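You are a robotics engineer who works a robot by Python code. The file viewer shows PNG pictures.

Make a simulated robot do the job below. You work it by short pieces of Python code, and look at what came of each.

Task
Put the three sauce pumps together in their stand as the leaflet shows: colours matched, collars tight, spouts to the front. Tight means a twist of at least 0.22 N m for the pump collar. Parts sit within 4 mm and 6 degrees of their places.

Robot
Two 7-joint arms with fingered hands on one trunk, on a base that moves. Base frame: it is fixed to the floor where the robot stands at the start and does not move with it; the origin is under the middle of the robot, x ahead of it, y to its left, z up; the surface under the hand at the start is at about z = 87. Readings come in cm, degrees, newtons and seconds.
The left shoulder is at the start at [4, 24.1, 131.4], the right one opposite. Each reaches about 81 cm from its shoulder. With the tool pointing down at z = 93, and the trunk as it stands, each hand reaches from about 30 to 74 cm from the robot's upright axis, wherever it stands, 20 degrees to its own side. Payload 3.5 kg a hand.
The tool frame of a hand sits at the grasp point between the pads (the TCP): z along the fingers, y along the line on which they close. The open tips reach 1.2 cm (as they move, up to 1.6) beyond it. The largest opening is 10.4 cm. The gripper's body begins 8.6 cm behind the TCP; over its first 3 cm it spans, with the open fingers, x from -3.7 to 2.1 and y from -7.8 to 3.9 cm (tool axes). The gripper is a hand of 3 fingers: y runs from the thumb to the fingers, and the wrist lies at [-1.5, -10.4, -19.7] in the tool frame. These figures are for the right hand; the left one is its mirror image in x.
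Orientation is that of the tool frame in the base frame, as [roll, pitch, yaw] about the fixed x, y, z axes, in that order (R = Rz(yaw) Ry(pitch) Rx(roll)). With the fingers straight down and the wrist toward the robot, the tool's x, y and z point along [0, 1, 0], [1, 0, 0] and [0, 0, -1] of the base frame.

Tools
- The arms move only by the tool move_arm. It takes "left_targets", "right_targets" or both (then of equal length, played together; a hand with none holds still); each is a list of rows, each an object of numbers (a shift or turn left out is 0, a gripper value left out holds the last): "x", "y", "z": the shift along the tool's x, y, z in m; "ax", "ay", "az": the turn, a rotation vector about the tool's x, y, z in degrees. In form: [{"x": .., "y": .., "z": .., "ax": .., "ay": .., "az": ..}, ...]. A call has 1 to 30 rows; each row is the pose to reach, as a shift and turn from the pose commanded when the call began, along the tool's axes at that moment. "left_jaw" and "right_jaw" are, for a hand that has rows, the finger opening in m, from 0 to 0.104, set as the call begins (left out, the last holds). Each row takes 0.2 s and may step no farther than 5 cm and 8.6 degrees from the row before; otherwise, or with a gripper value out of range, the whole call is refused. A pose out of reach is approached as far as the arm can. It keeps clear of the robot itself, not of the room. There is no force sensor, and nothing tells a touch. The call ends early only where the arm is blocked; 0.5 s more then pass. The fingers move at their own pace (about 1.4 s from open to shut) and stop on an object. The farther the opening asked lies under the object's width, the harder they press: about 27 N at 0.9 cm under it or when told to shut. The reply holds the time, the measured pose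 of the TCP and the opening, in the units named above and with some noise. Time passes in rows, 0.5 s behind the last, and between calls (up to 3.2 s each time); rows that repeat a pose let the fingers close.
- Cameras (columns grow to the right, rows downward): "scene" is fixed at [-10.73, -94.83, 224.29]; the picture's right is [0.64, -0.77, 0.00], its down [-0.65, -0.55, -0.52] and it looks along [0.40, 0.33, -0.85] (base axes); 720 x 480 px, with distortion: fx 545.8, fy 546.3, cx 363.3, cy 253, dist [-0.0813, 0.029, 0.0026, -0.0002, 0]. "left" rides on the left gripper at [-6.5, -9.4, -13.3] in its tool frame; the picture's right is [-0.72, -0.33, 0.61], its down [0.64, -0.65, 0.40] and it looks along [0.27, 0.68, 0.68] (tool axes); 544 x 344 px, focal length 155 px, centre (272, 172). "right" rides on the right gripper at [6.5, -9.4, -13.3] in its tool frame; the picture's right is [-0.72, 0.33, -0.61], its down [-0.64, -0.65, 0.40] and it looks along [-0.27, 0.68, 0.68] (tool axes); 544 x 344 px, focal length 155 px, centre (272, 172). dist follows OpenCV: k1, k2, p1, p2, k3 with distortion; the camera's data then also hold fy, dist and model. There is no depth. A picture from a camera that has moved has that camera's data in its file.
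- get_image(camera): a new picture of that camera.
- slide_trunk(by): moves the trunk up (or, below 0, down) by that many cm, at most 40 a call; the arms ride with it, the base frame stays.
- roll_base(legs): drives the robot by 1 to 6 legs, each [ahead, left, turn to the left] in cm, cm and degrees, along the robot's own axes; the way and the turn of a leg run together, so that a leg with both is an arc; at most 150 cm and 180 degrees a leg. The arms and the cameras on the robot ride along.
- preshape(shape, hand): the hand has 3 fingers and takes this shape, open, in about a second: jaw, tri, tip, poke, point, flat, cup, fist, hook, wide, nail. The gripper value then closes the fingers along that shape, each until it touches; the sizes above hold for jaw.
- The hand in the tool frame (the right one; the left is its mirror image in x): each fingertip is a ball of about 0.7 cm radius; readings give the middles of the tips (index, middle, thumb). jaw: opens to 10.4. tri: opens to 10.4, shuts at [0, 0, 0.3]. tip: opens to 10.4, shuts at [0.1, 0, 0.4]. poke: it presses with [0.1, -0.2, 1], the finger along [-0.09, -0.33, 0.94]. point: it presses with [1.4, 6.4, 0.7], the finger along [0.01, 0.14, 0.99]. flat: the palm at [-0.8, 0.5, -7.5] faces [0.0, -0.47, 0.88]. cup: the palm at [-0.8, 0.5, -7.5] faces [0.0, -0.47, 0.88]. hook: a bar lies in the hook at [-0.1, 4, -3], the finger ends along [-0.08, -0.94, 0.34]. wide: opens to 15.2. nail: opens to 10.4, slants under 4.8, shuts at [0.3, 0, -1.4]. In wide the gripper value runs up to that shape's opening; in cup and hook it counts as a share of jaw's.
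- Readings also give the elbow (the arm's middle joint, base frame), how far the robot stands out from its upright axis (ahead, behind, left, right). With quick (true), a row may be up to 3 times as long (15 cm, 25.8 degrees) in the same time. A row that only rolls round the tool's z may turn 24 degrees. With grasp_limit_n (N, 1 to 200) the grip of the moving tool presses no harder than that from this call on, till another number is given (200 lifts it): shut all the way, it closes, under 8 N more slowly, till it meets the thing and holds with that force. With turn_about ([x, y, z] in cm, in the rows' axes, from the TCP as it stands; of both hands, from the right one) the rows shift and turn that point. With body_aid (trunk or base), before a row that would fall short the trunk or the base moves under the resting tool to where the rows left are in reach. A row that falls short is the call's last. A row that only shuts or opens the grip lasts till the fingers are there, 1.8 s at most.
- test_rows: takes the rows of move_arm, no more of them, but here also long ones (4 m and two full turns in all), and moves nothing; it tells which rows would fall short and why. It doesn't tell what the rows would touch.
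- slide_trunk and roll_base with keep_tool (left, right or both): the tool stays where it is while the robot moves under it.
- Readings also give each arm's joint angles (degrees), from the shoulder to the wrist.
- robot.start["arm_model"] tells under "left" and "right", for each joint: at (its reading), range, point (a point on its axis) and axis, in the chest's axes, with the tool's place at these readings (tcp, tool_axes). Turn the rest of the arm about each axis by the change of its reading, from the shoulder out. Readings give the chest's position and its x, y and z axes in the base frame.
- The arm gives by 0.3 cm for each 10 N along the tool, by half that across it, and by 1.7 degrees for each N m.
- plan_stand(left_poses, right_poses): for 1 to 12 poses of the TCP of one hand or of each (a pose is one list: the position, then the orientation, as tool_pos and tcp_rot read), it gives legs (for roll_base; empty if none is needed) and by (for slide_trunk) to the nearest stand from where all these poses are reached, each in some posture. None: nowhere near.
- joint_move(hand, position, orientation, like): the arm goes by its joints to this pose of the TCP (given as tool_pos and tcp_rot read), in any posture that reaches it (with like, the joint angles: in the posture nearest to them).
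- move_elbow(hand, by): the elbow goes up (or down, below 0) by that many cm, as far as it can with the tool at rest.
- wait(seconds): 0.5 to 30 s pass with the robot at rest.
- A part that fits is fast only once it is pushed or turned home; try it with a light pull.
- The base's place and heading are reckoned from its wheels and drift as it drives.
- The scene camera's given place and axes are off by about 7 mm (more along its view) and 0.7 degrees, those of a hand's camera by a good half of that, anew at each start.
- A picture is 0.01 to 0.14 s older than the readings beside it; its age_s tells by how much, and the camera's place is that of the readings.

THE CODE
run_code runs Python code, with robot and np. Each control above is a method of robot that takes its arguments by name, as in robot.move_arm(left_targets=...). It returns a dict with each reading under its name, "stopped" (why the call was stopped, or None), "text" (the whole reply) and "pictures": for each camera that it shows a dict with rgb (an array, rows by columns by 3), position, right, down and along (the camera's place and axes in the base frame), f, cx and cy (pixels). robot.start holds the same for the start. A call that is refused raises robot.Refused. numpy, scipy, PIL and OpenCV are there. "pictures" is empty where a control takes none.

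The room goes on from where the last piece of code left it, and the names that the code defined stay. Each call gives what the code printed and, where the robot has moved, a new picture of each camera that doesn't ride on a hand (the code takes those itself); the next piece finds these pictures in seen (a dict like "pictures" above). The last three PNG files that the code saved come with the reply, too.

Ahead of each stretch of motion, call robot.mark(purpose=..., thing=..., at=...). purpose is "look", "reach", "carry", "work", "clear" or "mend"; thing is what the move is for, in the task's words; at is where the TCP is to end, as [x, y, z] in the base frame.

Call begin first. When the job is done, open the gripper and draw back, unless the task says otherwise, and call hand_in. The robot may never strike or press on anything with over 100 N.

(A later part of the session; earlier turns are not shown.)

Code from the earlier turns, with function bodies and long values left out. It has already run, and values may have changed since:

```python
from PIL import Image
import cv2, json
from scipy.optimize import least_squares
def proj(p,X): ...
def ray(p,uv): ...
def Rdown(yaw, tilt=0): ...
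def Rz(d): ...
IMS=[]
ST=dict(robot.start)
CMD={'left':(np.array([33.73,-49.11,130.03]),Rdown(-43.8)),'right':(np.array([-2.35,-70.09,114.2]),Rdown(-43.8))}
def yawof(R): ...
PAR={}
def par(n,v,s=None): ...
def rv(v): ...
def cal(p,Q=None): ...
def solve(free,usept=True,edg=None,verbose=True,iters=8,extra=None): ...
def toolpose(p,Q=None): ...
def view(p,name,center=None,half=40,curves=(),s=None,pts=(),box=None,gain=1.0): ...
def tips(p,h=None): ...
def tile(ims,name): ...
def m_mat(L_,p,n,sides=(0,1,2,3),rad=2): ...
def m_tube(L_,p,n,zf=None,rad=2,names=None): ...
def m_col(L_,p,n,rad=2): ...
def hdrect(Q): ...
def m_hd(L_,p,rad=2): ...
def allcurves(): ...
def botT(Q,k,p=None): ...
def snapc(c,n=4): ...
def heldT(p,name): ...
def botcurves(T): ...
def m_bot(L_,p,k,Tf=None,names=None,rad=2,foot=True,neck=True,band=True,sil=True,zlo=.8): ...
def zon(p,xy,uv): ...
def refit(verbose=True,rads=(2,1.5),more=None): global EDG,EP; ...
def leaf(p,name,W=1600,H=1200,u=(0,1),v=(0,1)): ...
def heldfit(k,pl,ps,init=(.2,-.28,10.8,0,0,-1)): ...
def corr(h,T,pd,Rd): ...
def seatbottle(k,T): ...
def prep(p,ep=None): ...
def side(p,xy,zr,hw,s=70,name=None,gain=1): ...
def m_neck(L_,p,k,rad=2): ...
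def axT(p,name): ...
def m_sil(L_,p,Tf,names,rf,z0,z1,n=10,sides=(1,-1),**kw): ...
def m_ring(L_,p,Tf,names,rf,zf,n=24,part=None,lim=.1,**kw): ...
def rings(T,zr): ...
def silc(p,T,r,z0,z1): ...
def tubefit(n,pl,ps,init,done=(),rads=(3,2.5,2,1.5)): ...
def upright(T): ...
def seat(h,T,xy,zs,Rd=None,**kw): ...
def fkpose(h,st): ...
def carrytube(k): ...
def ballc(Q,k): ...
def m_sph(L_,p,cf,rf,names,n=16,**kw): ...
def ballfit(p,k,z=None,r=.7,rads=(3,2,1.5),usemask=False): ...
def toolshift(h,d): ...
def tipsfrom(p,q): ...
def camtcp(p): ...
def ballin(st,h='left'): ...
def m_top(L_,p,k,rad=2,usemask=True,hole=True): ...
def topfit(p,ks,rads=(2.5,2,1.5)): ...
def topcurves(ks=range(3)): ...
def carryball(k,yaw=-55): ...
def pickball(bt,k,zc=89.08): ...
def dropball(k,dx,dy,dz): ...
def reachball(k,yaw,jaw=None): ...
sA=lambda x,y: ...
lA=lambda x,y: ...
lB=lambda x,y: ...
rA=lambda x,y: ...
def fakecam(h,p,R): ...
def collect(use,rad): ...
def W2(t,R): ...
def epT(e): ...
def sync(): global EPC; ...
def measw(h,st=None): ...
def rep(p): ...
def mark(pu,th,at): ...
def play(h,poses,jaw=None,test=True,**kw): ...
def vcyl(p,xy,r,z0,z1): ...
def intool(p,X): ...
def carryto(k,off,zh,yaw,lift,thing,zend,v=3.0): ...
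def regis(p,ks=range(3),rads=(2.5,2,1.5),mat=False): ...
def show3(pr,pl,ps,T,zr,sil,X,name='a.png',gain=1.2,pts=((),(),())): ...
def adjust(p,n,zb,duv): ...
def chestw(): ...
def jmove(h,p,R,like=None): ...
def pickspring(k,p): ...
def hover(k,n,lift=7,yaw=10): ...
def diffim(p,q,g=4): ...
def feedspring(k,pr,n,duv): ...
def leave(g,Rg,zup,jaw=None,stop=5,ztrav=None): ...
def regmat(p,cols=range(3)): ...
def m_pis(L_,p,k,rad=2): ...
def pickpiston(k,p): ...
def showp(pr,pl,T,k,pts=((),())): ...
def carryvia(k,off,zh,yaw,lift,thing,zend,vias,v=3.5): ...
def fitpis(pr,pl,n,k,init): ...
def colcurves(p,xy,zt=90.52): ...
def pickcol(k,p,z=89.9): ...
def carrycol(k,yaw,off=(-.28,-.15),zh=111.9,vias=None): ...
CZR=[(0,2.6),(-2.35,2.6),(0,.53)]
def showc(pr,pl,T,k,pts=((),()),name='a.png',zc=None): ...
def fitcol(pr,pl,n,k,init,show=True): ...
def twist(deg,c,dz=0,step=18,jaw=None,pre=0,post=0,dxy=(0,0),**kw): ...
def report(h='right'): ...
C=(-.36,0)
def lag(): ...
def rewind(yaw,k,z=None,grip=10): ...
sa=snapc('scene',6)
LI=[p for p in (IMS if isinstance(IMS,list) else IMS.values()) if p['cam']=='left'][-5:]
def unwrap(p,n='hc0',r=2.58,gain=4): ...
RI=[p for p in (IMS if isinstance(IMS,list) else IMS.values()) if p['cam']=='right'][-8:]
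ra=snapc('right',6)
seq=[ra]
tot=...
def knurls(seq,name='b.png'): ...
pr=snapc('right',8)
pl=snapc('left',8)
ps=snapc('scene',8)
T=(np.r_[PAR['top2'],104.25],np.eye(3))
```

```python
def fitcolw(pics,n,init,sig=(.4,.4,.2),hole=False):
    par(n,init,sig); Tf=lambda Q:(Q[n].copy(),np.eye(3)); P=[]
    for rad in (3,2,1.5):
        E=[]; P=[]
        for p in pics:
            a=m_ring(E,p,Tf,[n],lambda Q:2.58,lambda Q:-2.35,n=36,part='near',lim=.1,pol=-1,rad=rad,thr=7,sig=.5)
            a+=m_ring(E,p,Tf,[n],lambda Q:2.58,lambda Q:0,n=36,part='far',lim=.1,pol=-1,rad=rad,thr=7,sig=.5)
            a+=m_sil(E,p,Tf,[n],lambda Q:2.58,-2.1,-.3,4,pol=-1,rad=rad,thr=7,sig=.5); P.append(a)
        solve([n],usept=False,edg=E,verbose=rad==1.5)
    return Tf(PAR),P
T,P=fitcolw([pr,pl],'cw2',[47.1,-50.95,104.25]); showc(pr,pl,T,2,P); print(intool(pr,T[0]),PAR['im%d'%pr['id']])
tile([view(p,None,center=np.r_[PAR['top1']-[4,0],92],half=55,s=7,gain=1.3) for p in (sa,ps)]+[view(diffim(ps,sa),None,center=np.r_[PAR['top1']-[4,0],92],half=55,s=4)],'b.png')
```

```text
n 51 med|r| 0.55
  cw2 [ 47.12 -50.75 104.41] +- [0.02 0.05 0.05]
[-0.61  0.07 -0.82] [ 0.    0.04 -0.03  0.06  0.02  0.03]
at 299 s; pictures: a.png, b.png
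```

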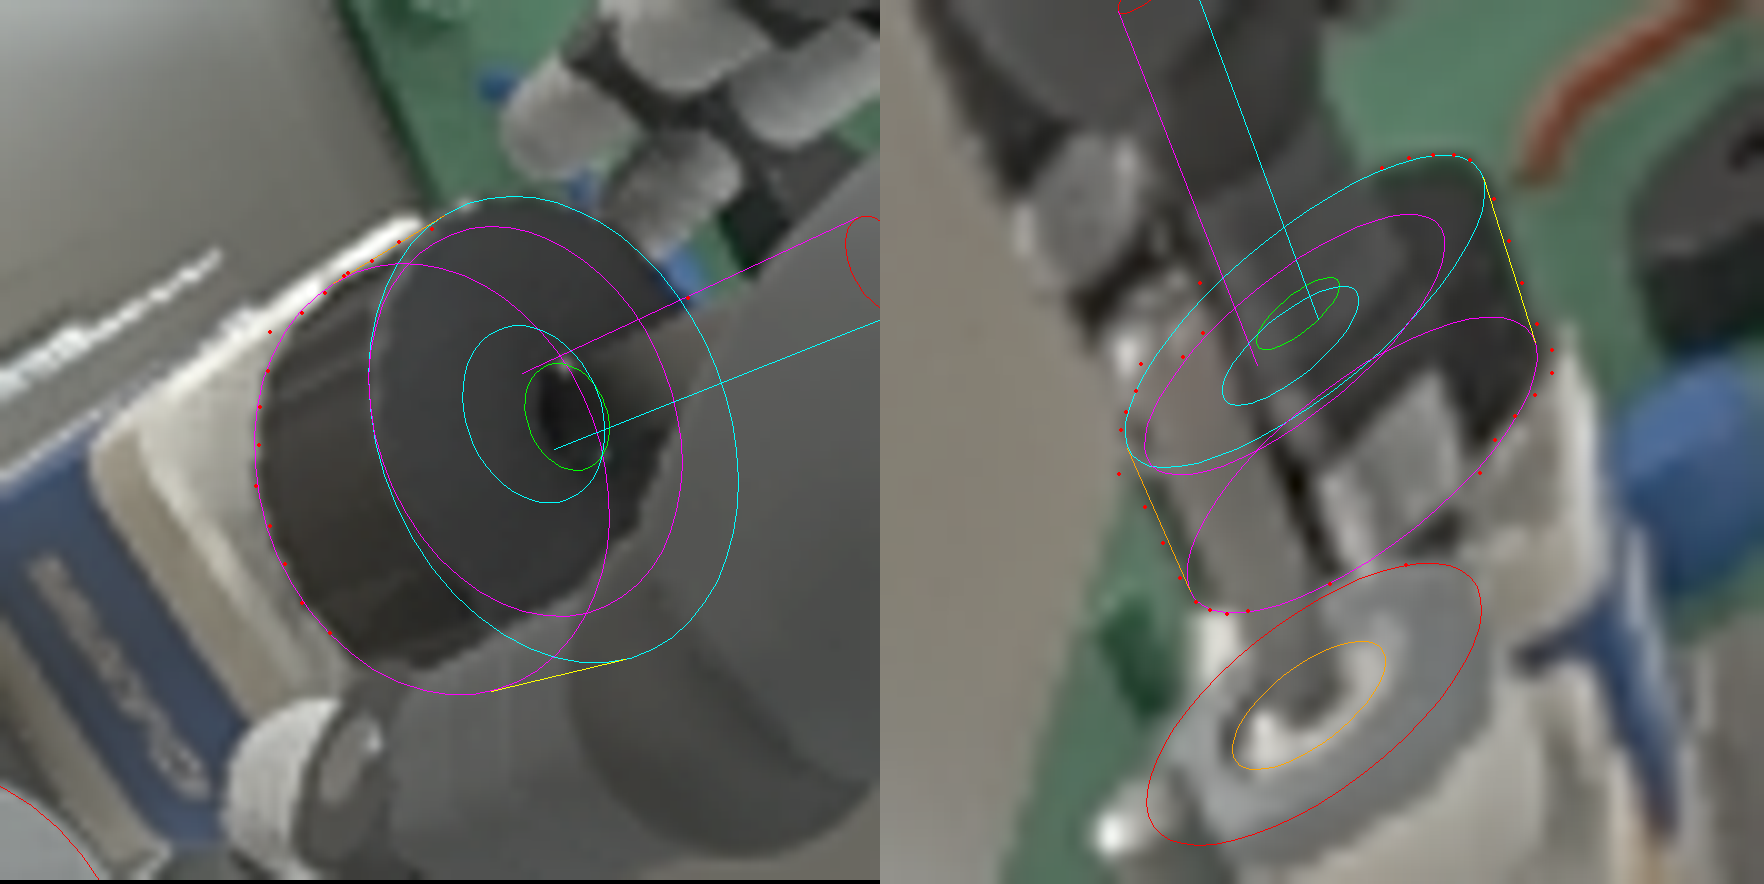

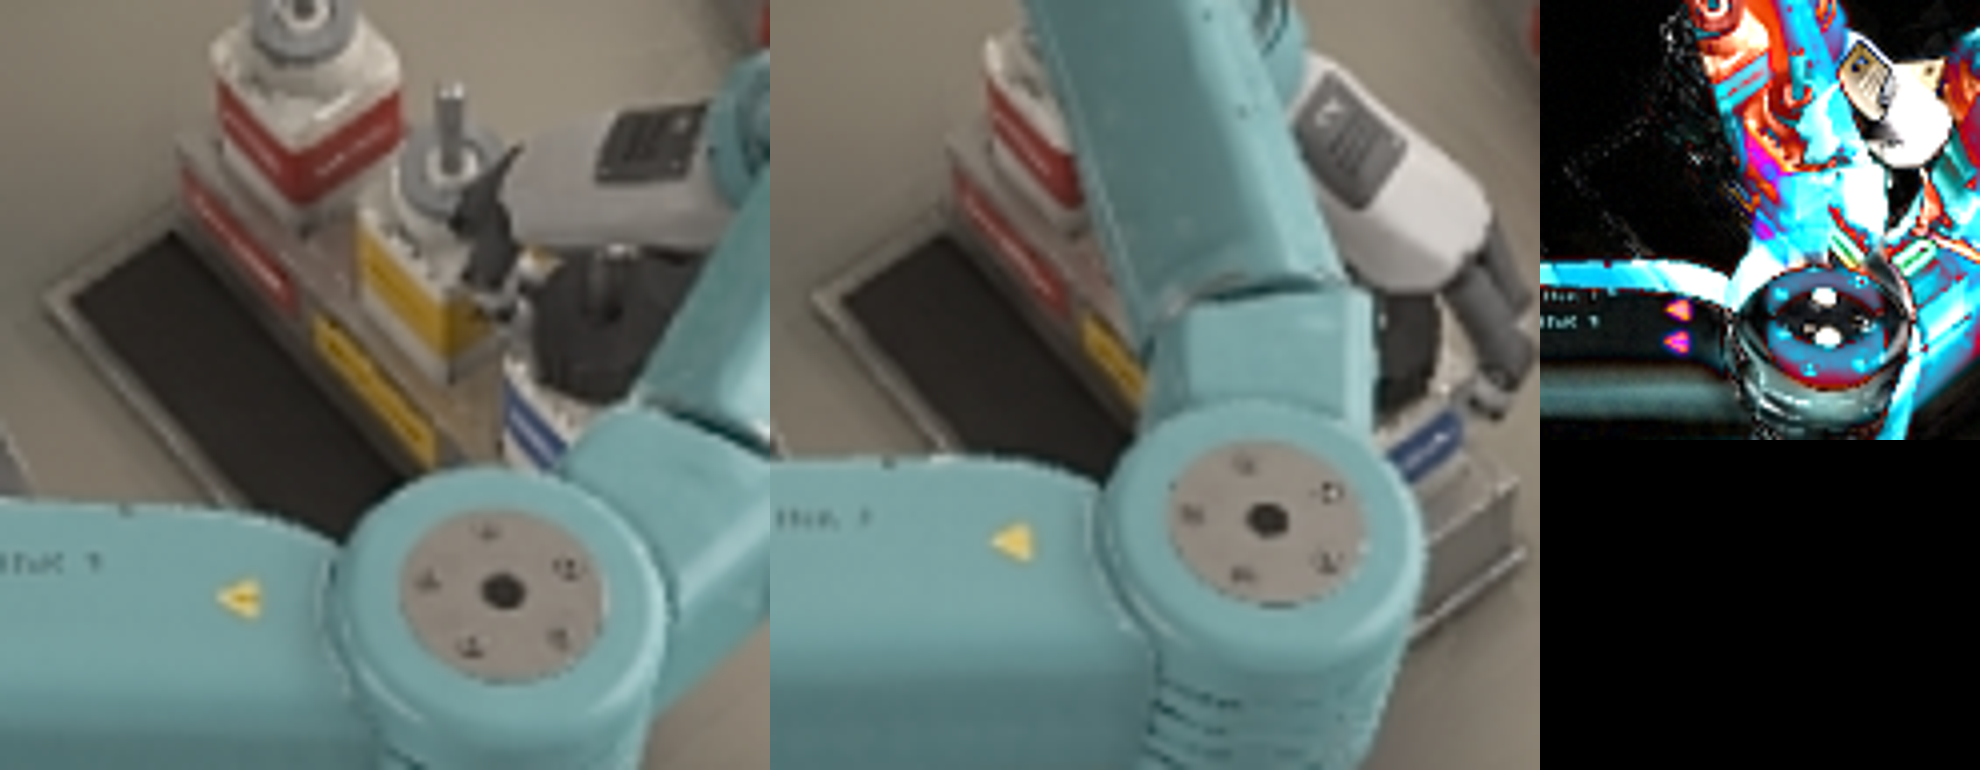

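```python
def regrip(yaw,xy,z,grip,c):
    p0,R0=CMD['right']; cw=p0+R0@np.r_[c,0]; y0=yawof(R0)
    twist(-(yaw-y0),c,step=23,jaw=6.6,pre=0 if ST['right_grip_width']>6 else 1,dxy=np.array(xy)-cw[:2],dz=p0[2]-z)
    play('right',[CMD['right']]*2,jaw=0,grasp_limit_n=grip); print(ST['right_fingertips'],'lag0 %.2f'%lag())
C2=(-.22,-.05)
mark('work','pump collar',[47.5,-50.5,103.6])
regrip(-25,(47.28,-50.70),103.6,26,C2); seq=[snapc('right',6)]
twist(12,C2,step=12); print('lag %.2f'%lag()); seq.append(snapc('right',6))
PAR['hc0']=np.array([-.25,0,-.7,0,0.]); knurls(seq,'a.png')
tile([view(q,None,box=(195,140,315,260),s=7,gain=1.8) for q in seq],'b.png')
```

```text
t 299.9 cmd [ 47.42 -50.52 103.6 ] yaw -25.0 err [-0.01  0.07  0.02] [-0.19 -0.09  0.27] fk [-0.02  0.04  0.08] [-0.23 -0.09  0.27] w 6.54 q [ 82  66 -94 122  41 -74  88] [[0.58, 3.96, 0.46], [-1.07, 4.02, 0.38], [-0.04, -3.91, 0.28]]
t 301.4 right rows 2 cmd [ 47.42 -50.52 103.6 ] yaw -25.0 err [ 0.02  0.06 -0.01] [-0.1  -0.13  0.07] fk [0.04 0.03 0.08] [-0.07 -0.17  0.07] w 4.42 q [ 82  66 -94 122  41 -74  88] chz 131.98
  NOTE ["right joints allow a turn about the tool's z of: [100.0, -230.0]"]
[[0.59, 2.7, 0.47], [-1.12, 2.76, 0.38], [0.01, -3.33, 0.34]] lag0 0.07
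t 302.6 cmd [ 47.45 -50.56 103.6 ] yaw -37.0 err [0.18 0.1  0.11] [-0.18 -0.03  0.58] fk [ 0.01  0.03 -0.11] [-0.14 -0.07  0.54] w 3.82 q [ 84  62 -96 121  42 -83 100] [[0.71, 2.53, 0.39], [-1.12, 2.76, 0.38], [-0.51, -3.28, 0.34]]
lag 0.56
at 303 s; pictures: scene, a.png, b.png
```

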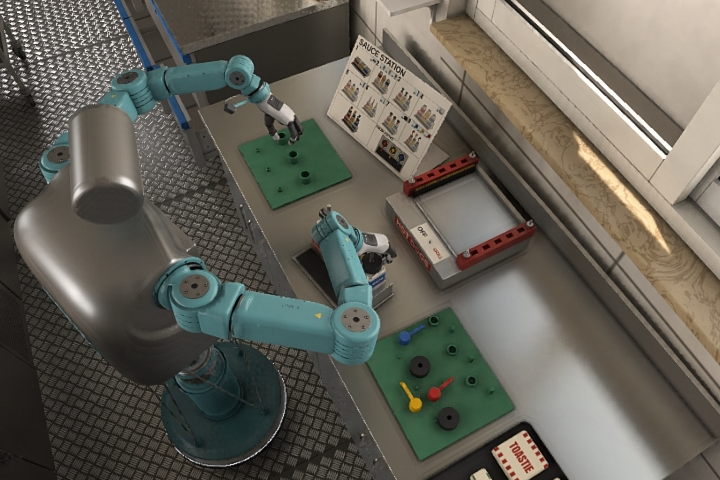

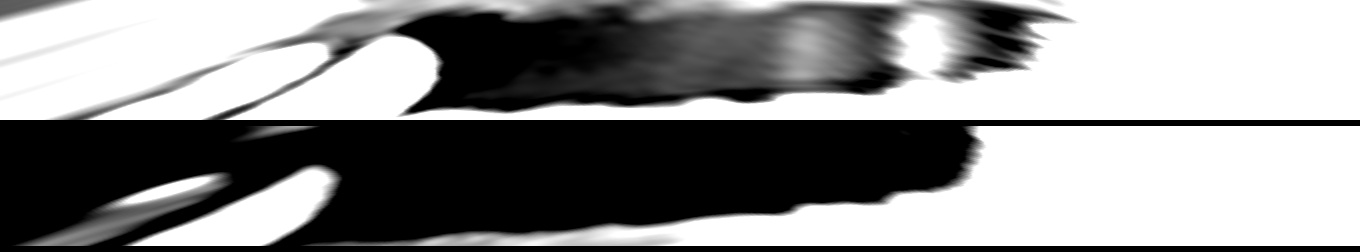

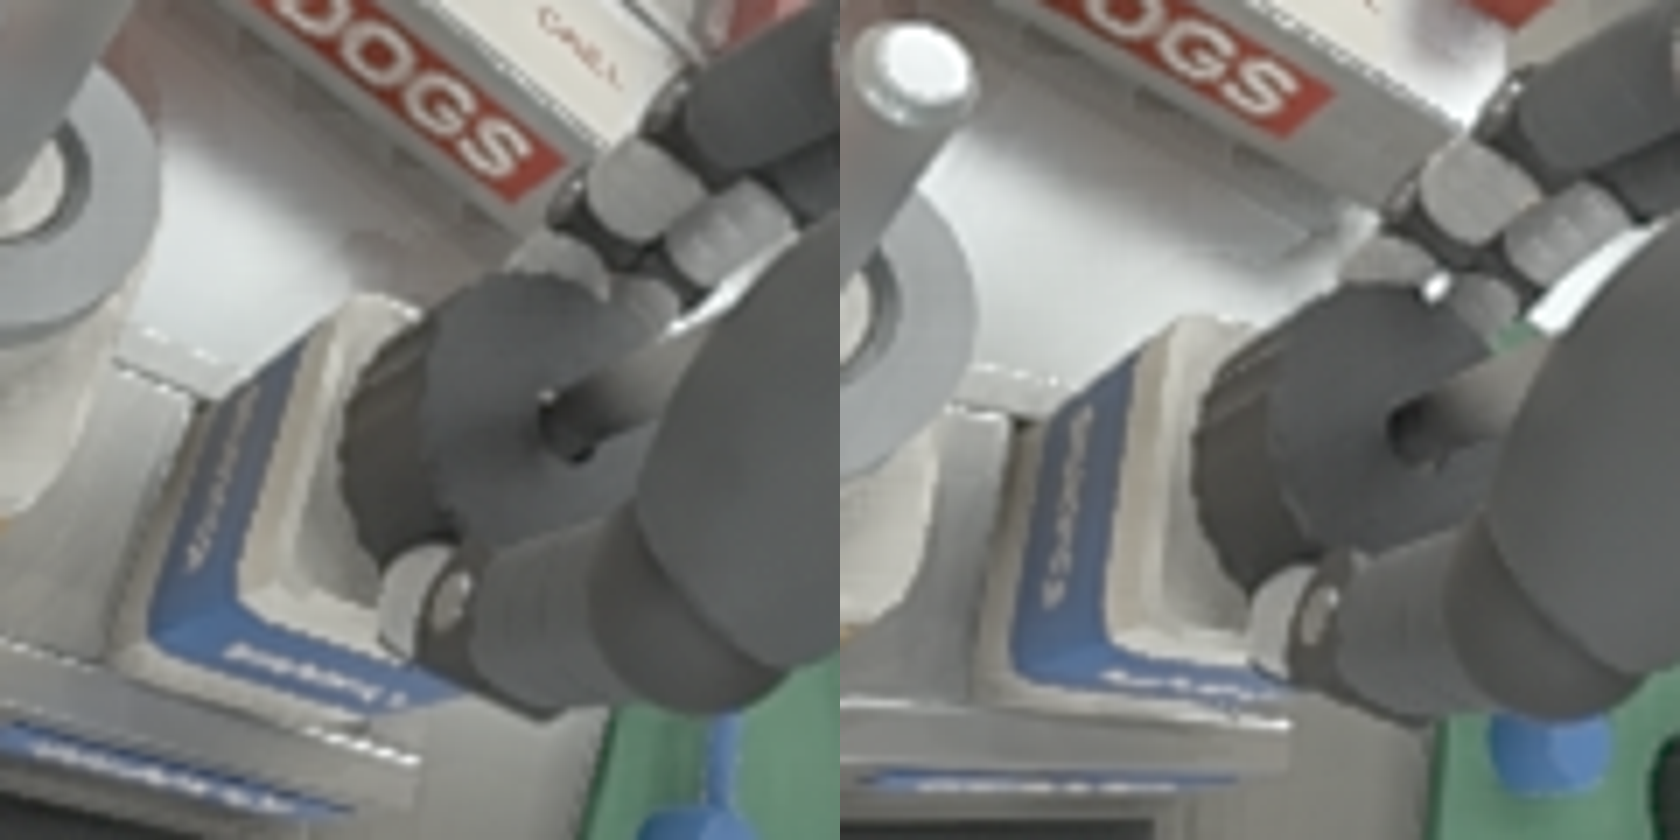

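```python
twist(5,C2,step=12); print('lag %.2f'%lag()); seq.append(snapc('right',8))
def knurl2(p,init=(-.3,0,-.7)):
    par('tmpc',list(init)+[0,0],[.3,.3,.01,.01,.01]); Tf=axT(p,'tmpc')
    for rad in(3,2,1.5):
        E=[]; m_ring(E,p,Tf,['tmpc'],lambda Q:2.58,lambda Q:-2.35,n=36,part='near',lim=.3,pol=-1,rad=rad,thr=8,sig=.5); m_sil(E,p,Tf,['tmpc'],lambda Q:2.58,-2.1,-.3,4,pol=-1,rad=rad,thr=10,sig=.5); m_ring(E,p,Tf,['tmpc'],lambda Q:2.58,lambda Q:0,n=36,part='far',lim=.1,pol=-1,rad=rad,thr=10,sig=.5)
        solve(['tmpc'],usept=False,edg=E,verbose=False)
    print(PAR['tmpc'][:3]); return unwrap(p,'tmpc',gain=3)
def knurls(seq,name='b.png'): Image.fromarray(np.vstack([np.vstack([knurl2(p),np.zeros((6,680),np.uint8)]) for p in seq])).resize((1360,126*len(seq))).save(name)
knurls(seq,'a.png')
tile([view(q,None,box=(215,160,295,240),s=8,gain=2.2) for q in seq],'b.png')
```

```text
t 303.8 cmd [ 47.46 -50.57 103.6 ] yaw -42.0 err [ 0.01 -0.06  0.03] [ 0.08 -0.26  1.18] fk [-0.02 -0.01 -0.08] [ 0.07 -0.23  1.2 ] w 3.78 q [ 84  61 -95 120  43 -86 103] [[0.71, 2.53, 0.39], [-1.12, 2.76, 0.38], [-0.36, -3.29, 0.31]]
lag 1.19
[-0.34 -0.12 -0.7 ]
[-0.59 -0.13 -0.7 ]
[-0.51 -0.11 -0.7 ]
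at 304 s; pictures: scene, a.png, b.png
```

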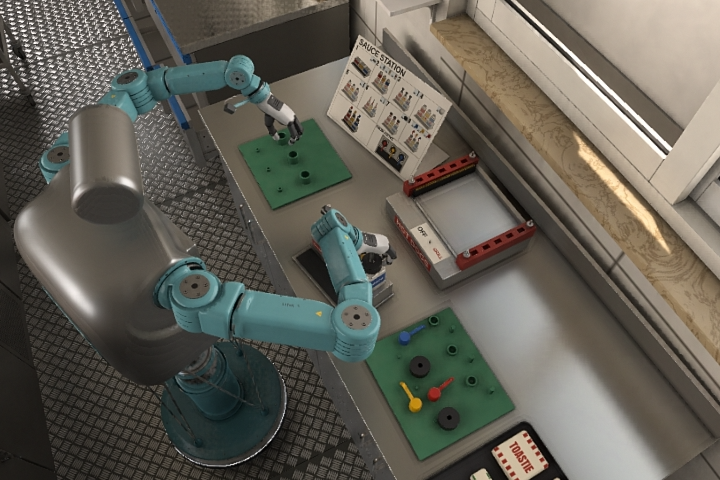

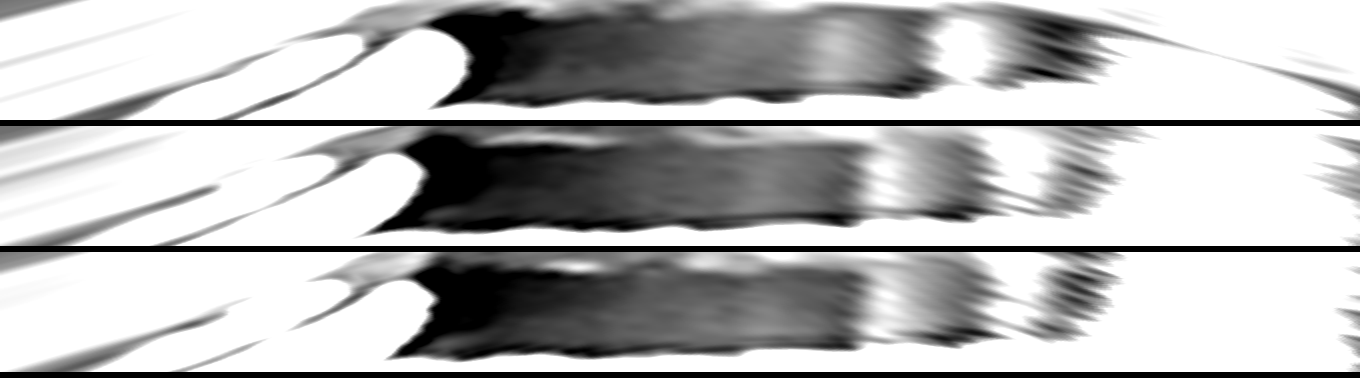

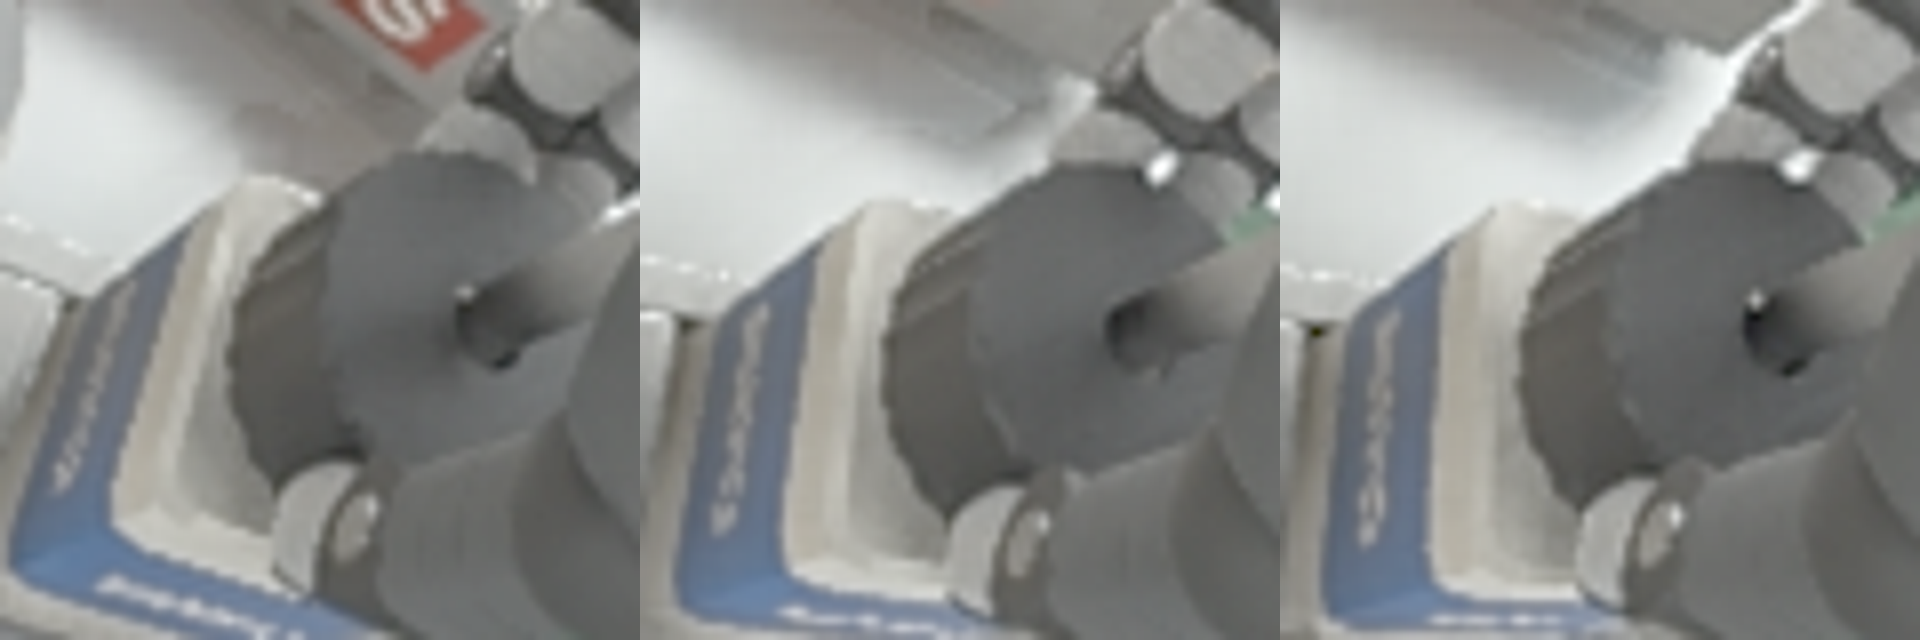

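```python
mark('clear','pump collar',CMD['right'][0]+[0,0,9])
play('right',[CMD['right']],jaw=6.8); print('lag after release %.2f'%lag()); rel=snapc('right',8)
def relrot(a,b):
    """turn of the hand about the vertical between two pictures of its camera, from the far background"""
    ca,cb=cal(a),cal(b); ga=a['f32'].mean(2).astype(np.uint8); gb=b['f32'].mean(2).astype(np.uint8)
    m=np.full(ga.shape,255,np.uint8); m[120:,190:]=0; m[100:,330:]=0
    f=cv2.goodFeaturesToTrack(ga,300,.02,6,mask=m); g,ok,_=cv2.calcOpticalFlowPyrLK(ga,gb,f,None,winSize=(13,13),maxLevel=2); f=f[ok[:,0]==1,0]; g=g[ok[:,0]==1,0]
    X=[]
    for u in f:
        d=ray(ca,u); s=(92-ca['position'][2])/d[2] if d[2]<-.25 else 70; X.append(ca['position']+d*s)
    X=np.array(X); t0=toolpose(a)[0]
    def res(x): Y=(X-t0-x[:3])@rv(x[3:])+t0; return np.r_[(proj(ca,Y)-g).ravel(),x[:3]/.3]
    s=least_squares(res,np.zeros(6),loss='cauchy',f_scale=.3); return s.x,len(f)
print(relrot(seq[-1],rel))
Rg=Rdown(-35); g=np.r_[PAR['col1'][:2],89.9]-Rg@[-.25,-.15,0]
mark('reach','pump collar',g)
leave(g,Rg,111.5,stop=4.0)
pr=snapc('right',8); pl=snapc('left',8); regis(pl,ks=[0,1]); regmat(pr,cols=[1,2])
print(intool(pr,np.r_[PAR['col1'][:2],90.5]))
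tile([view(pr,None,center=np.r_[PAR['col1'][:2],91],half=60,s=7,gain=1.5,curves=colcurves(pr,PAR['col1'][:2])+tips(pr)),side(pl,PAR['top2'],(100,111),4,s=76,gain=1.4)],'a.png')
```

```text
t 305.1 right rows 1 cmd [ 47.46 -50.57 103.6 ] yaw -42.0 err [-0.07  0.03  0.15] [ 0.21 -0.11  0.18] fk [-0.11 -0.07 -0.1 ] [0.17 0.05 0.14] w 6.87 q [ 84  61 -95 120  43 -87 104] chz 131.66
  NOTE ["right joints allow a turn about the tool's z of: [90.0, -240.0]"]
lag after release 0.16
(array([-0.02, -0.03, -0.03,  0.1 ,  0.18, -1.07]), 186)
t 307.9 right rows 12 cmd [ 38.05 -75.11  93.9 ] yaw -35.0 err [0.09 0.08 0.  ] [ 0.12  0.16 -0.23] fk [-0.03  0.01 -0.1 ] [ 0.13  0.11 -0.12] w 6.86 q [  68   91 -101  102   36  -36   80] chz 131.66
  NOTE ["right joints allow a turn about the tool's z of: [160.0, -10.0]"]
[-0.05 -0.03 -0.03  0.1   0.05  0.01]
[-0.28 -0.2   3.32]
at 308 s; pictures: scene, a.png
```

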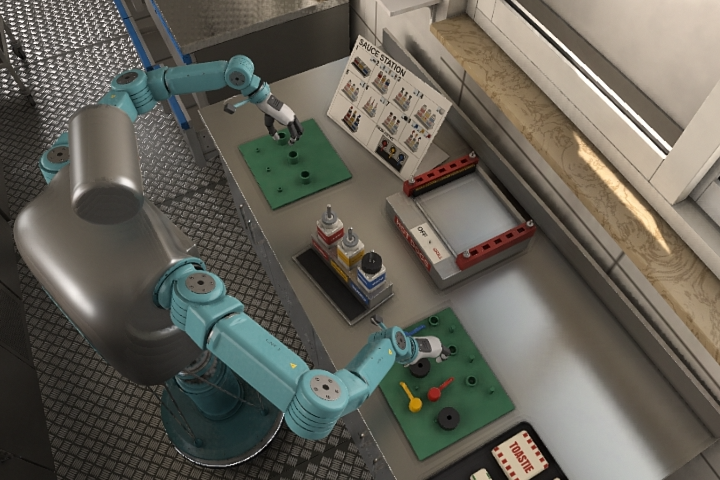

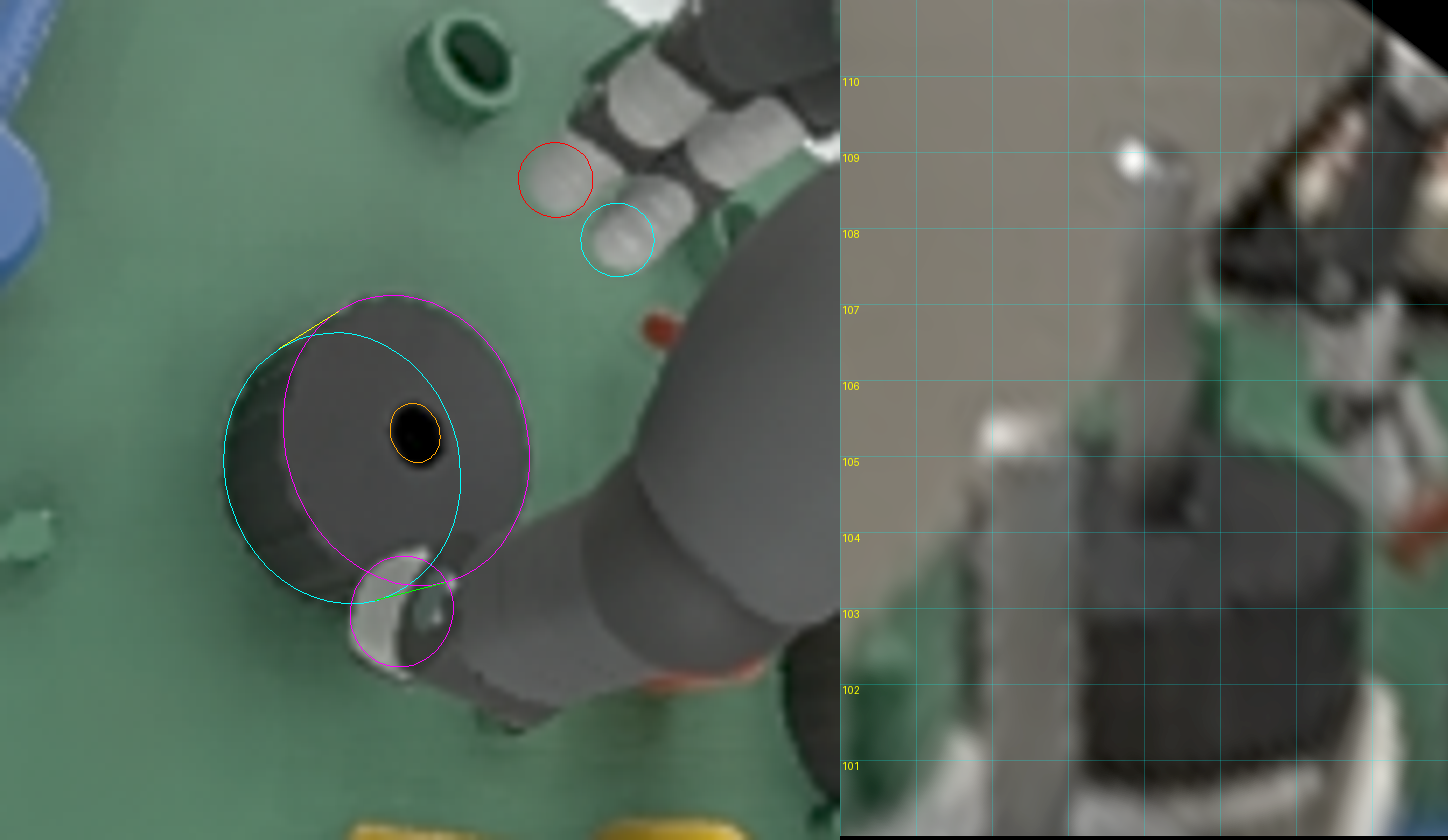

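```python
ra,rb=pickcol(1,pr)
assert 4.2<ST['right_grip_width']<5.3
pr,pl=carrycol(1,100,off=(-.38,-.05),zh=111.7)
regis(pr,ks=[1]); regis(pl,ks=[0]); print(PAR['im%d'%pr['id']],PAR['im%d'%pl['id']])
T=fitcol(pr,pl,'hc1',1,[-.35,-.08,-.6,0,0])
ps=snapc('scene',8); view(ps,'b.png',center=T[0],half=22,s=18,curves=rings(T,CZR)+topcurves(),gain=1.5)
```

```text
t 308.7 right rows 2 cmd [ 37.98 -75.13  89.9 ] yaw -35.0 err [-0.06 -0.06 -0.11] [ 0.12  0.16 -0.23] fk [-0.03 -0.02 -0.16] [ 0.13  0.12 -0.12] w 6.86 q [  64   86 -104   96   28  -32   90] chz 131.66
  NOTE ["right joints allow a turn about the tool's z of: [140.0, -20.0]"]
t 310.4 right rows 2 cmd [ 37.98 -75.13  89.9 ] yaw -35.0 err [ 0.05 -0.05  0.03] [ 0.06  0.08 -0.23] fk [-0.02 -0.04 -0.08] [ 0.09  0.07 -0.19] w 4.51 q [  64   86 -104   96   28  -32   90] chz 131.66
  NOTE ["right joints allow a turn about the tool's z of: [140.0, -20.0]"]
[[0.62, 2.87, 0.44], [-1.13, 2.8, 0.46], [-0.02, -3.33, 0.27]] (array([-0.13, -0.19]), np.float64(3.1468924684082333))
t 315.1 right rows 22 cmd [ 48.42 -42.01 111.7 ] yaw 100.0 err [-0.05  0.18  0.05] [ 0.21 -0.06  0.07] fk [-0.17  0.05 -0.07] [ 0.18 -0.03  0.07] w 4.41 q [ 83  50 -75  83 118 -84 -70] chz 131.55
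  NOTE ["right joints allow a turn about the tool's z of: [220.0, -110.0]"]
[[0.66, 2.86, 0.42], [-1.13, 2.8, 0.46], [0.03, -3.43, 0.23]] (array([-0.13, -0.24]), np.float64(3.19691153209186))
[ 0.    0.15  0.03  0.09  0.05 -0.05] [ 0.04  0.07 -0.09  0.04 -0.09  0.02]
n 48 med|r| 0.33
  hc1 [-0.25 -0.12 -0.48  0.38  1.21] +- [0.02 0.03 0.03 1.29 0.83]
hole [ 48.68 -41.83 112.26] axis [0.02 0.01 1.  ] [ 48.8  -41.99]
b.png box (326, 198, 370, 242) s 18
at 315 s; pictures: scene, a.png, b.png
```

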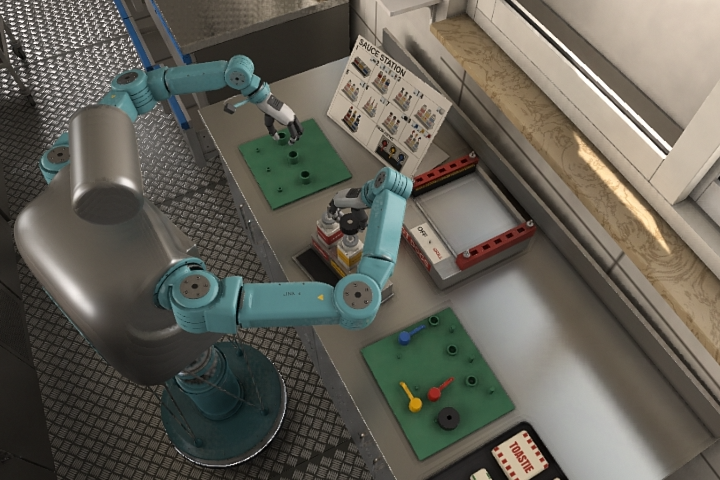

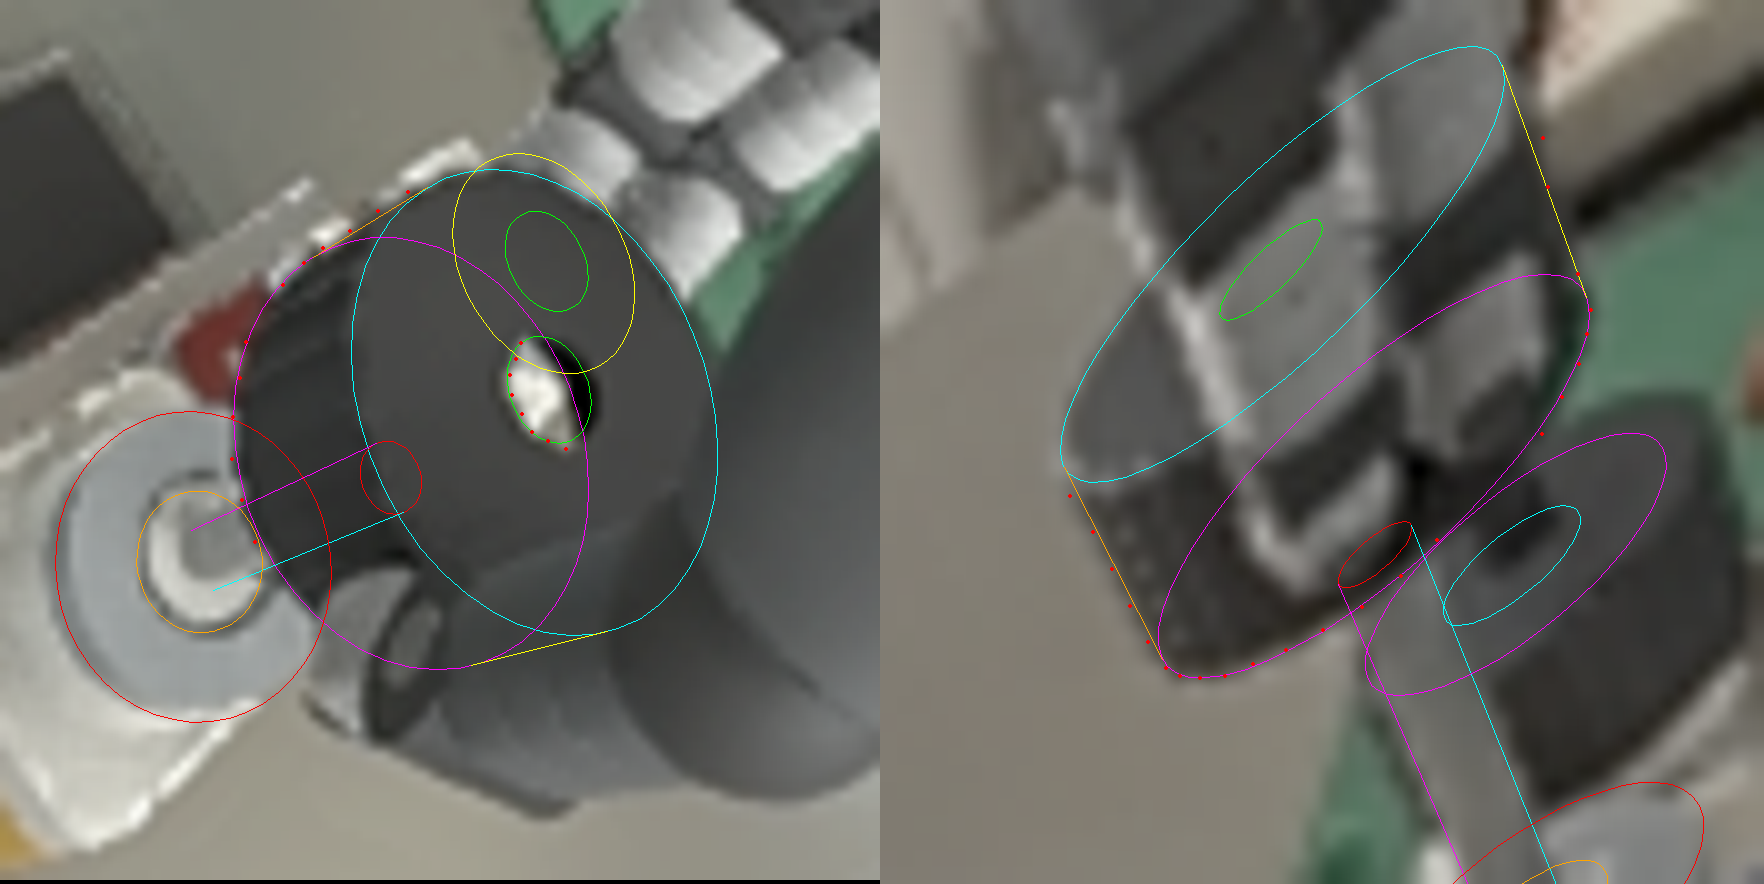

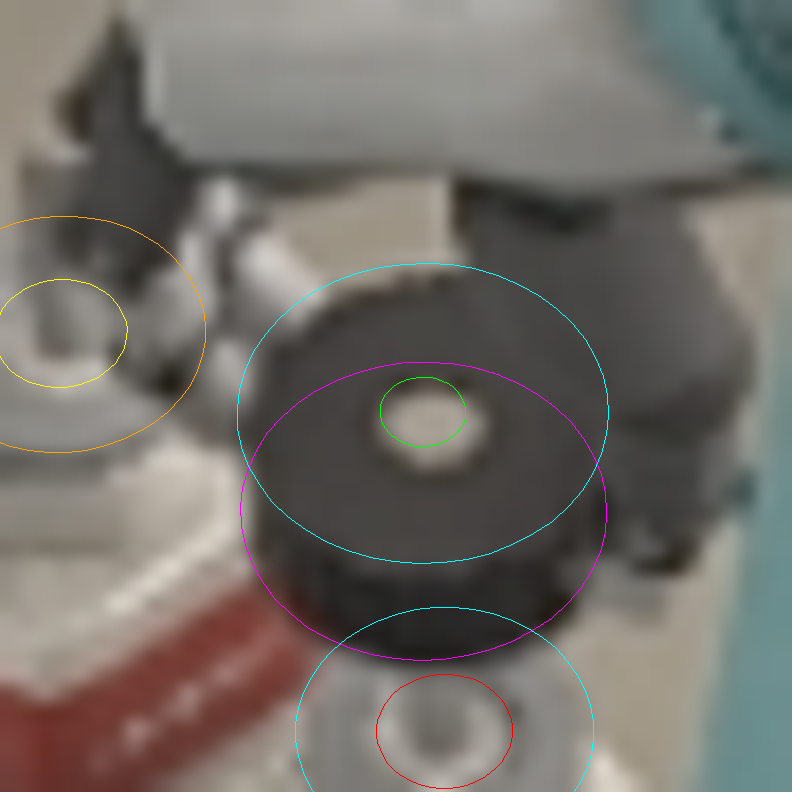

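```python
PAR['hc1'][3:]=[.2,.6]; T=axT(pr,'hc1')(PAR)
seat('right',T,PAR['top1']+[-.02,.05],[111.1,110.1,109.4,108.9,108.3,107.5])
pr=snapc('right',8); pl=snapc('left',8); regis(pr,ks=[]); regis(pl,ks=[0]); print(ST['right_fingertips'])
T=fitcol(pr,pl,'hc1',1,PAR['hc1'])
```

```text
t 316.8 right rows 6 cmd [ 48.53 -42.12 106.94] yaw 100.0 err [0.05 0.15 0.05] [ 0.14 -0.14  0.17] fk [-0.18  0.05 -0.11] [ 0.1  -0.16  0.08] w 4.49 q [ 78  50 -76  83 115 -79 -74] chz 131.55
  NOTE ["right joints allow a turn about the tool's z of: [210.0, -110.0]"]
[[0.66, 2.86, 0.42], [-1.08, 2.75, 0.39], [0.03, -3.43, 0.23]]
n 44 med|r| 0.72
  hc1 [-0.31 -0.25 -0.58  1.77  2.98] +- [0.02 0.03 0.03 1.58 0.97]
hole [ 48.83 -42.28 107.48] axis [0.03 0.04 1.  ] [ 48.8  -41.99]
at 317 s; pictures: scene, a.png
```

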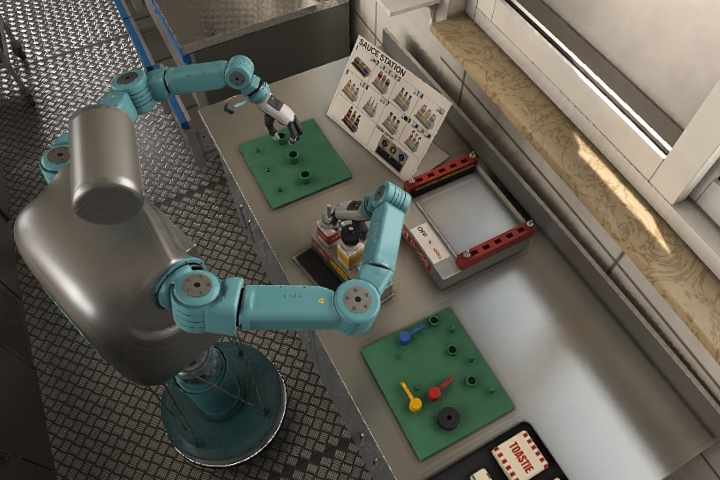

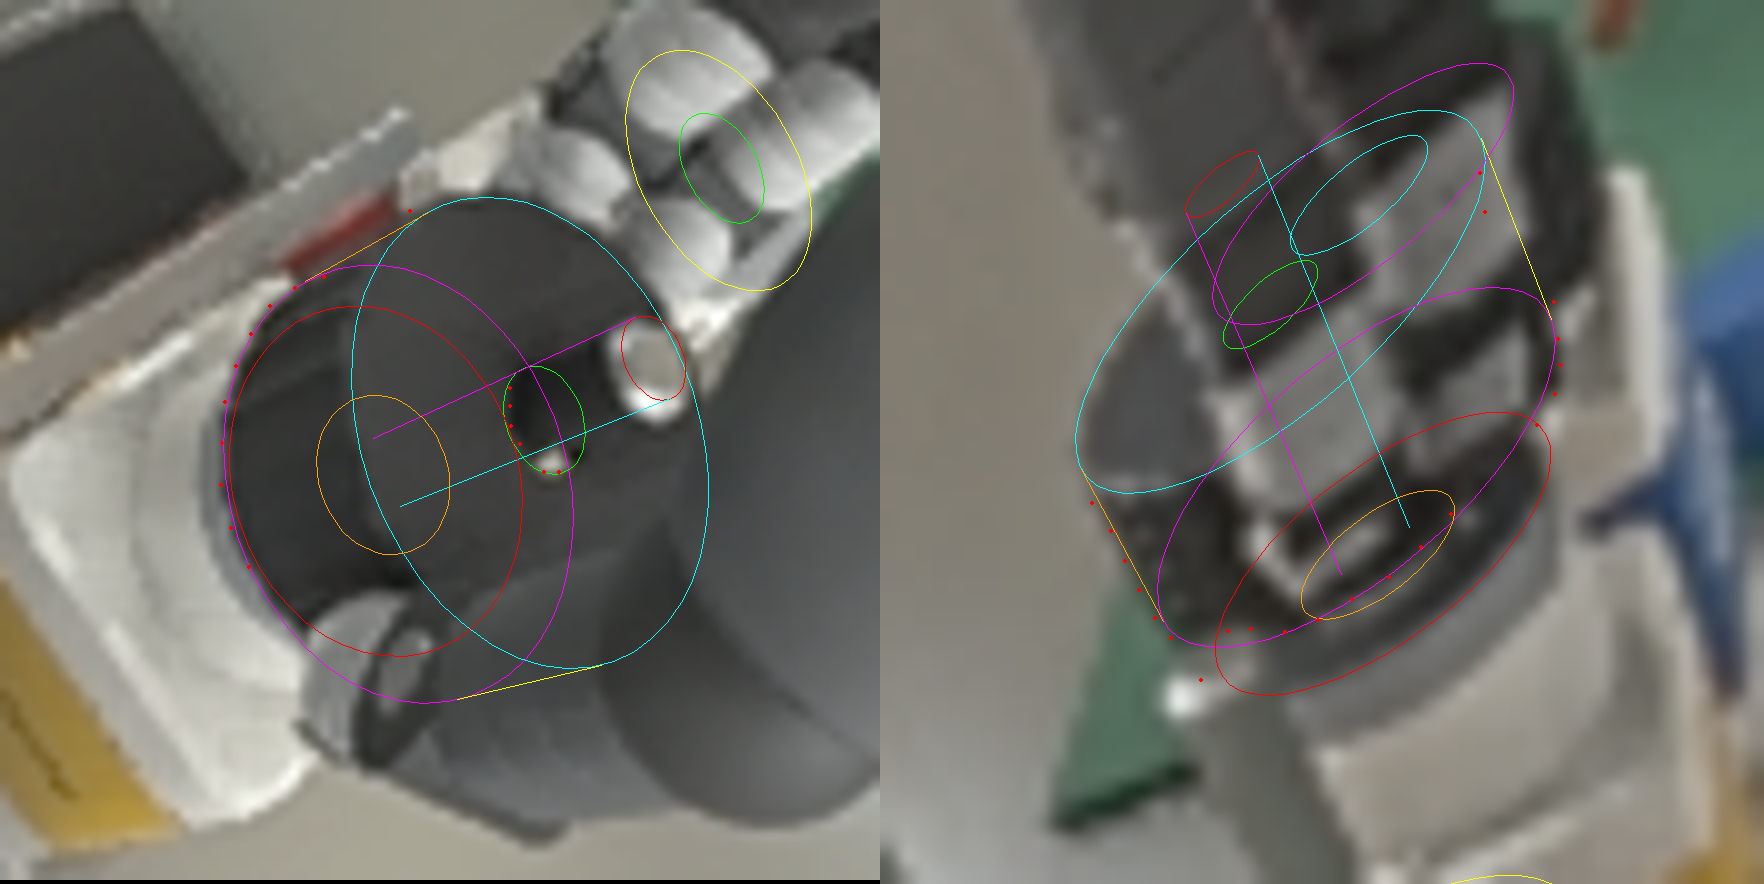

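```python
p0,R0=CMD['right']; p1=p0+[-.03,.14,0]
play('right',[(np.r_[p1[:2],z],R0) for z in(106.4,105.8,105.2,104.7,104.35)]); print(ST['right_fingertips'])
pr=snapc('right',8); pl=snapc('left',8); regis(pr,ks=[]); regis(pl,ks=[0])
T=fitcol(pr,pl,'hc1',1,[-.3,-.12,-.55,0,0])
```

```text
t 318.2 right rows 5 cmd [ 48.5  -41.98 104.35] yaw 100.0 err [-0.    0.24  0.34] [ 0.27 -0.32 -0.03] fk [-0.    0.13  0.33] [ 0.29 -0.43 -0.01] w 4.58 q [ 76  49 -77  82 115 -76 -76] chz 131.79
  NOTE ["right joints allow a turn about the tool's z of: [210.0, -110.0]"]
[[0.66, 2.86, 0.42], [-1.08, 2.75, 0.39], [0.03, -3.43, 0.23]]
n 43 med|r| 0.44
  hc1 [-0.24 -0.2  -0.72  0.51  1.77] +- [0.03 0.03 0.03 1.46 1.18]
hole [ 48.74 -42.02 105.36] axis [0.01 0.01 1.  ] [ 48.8  -41.99]
at 318 s; pictures: scene, a.png
```

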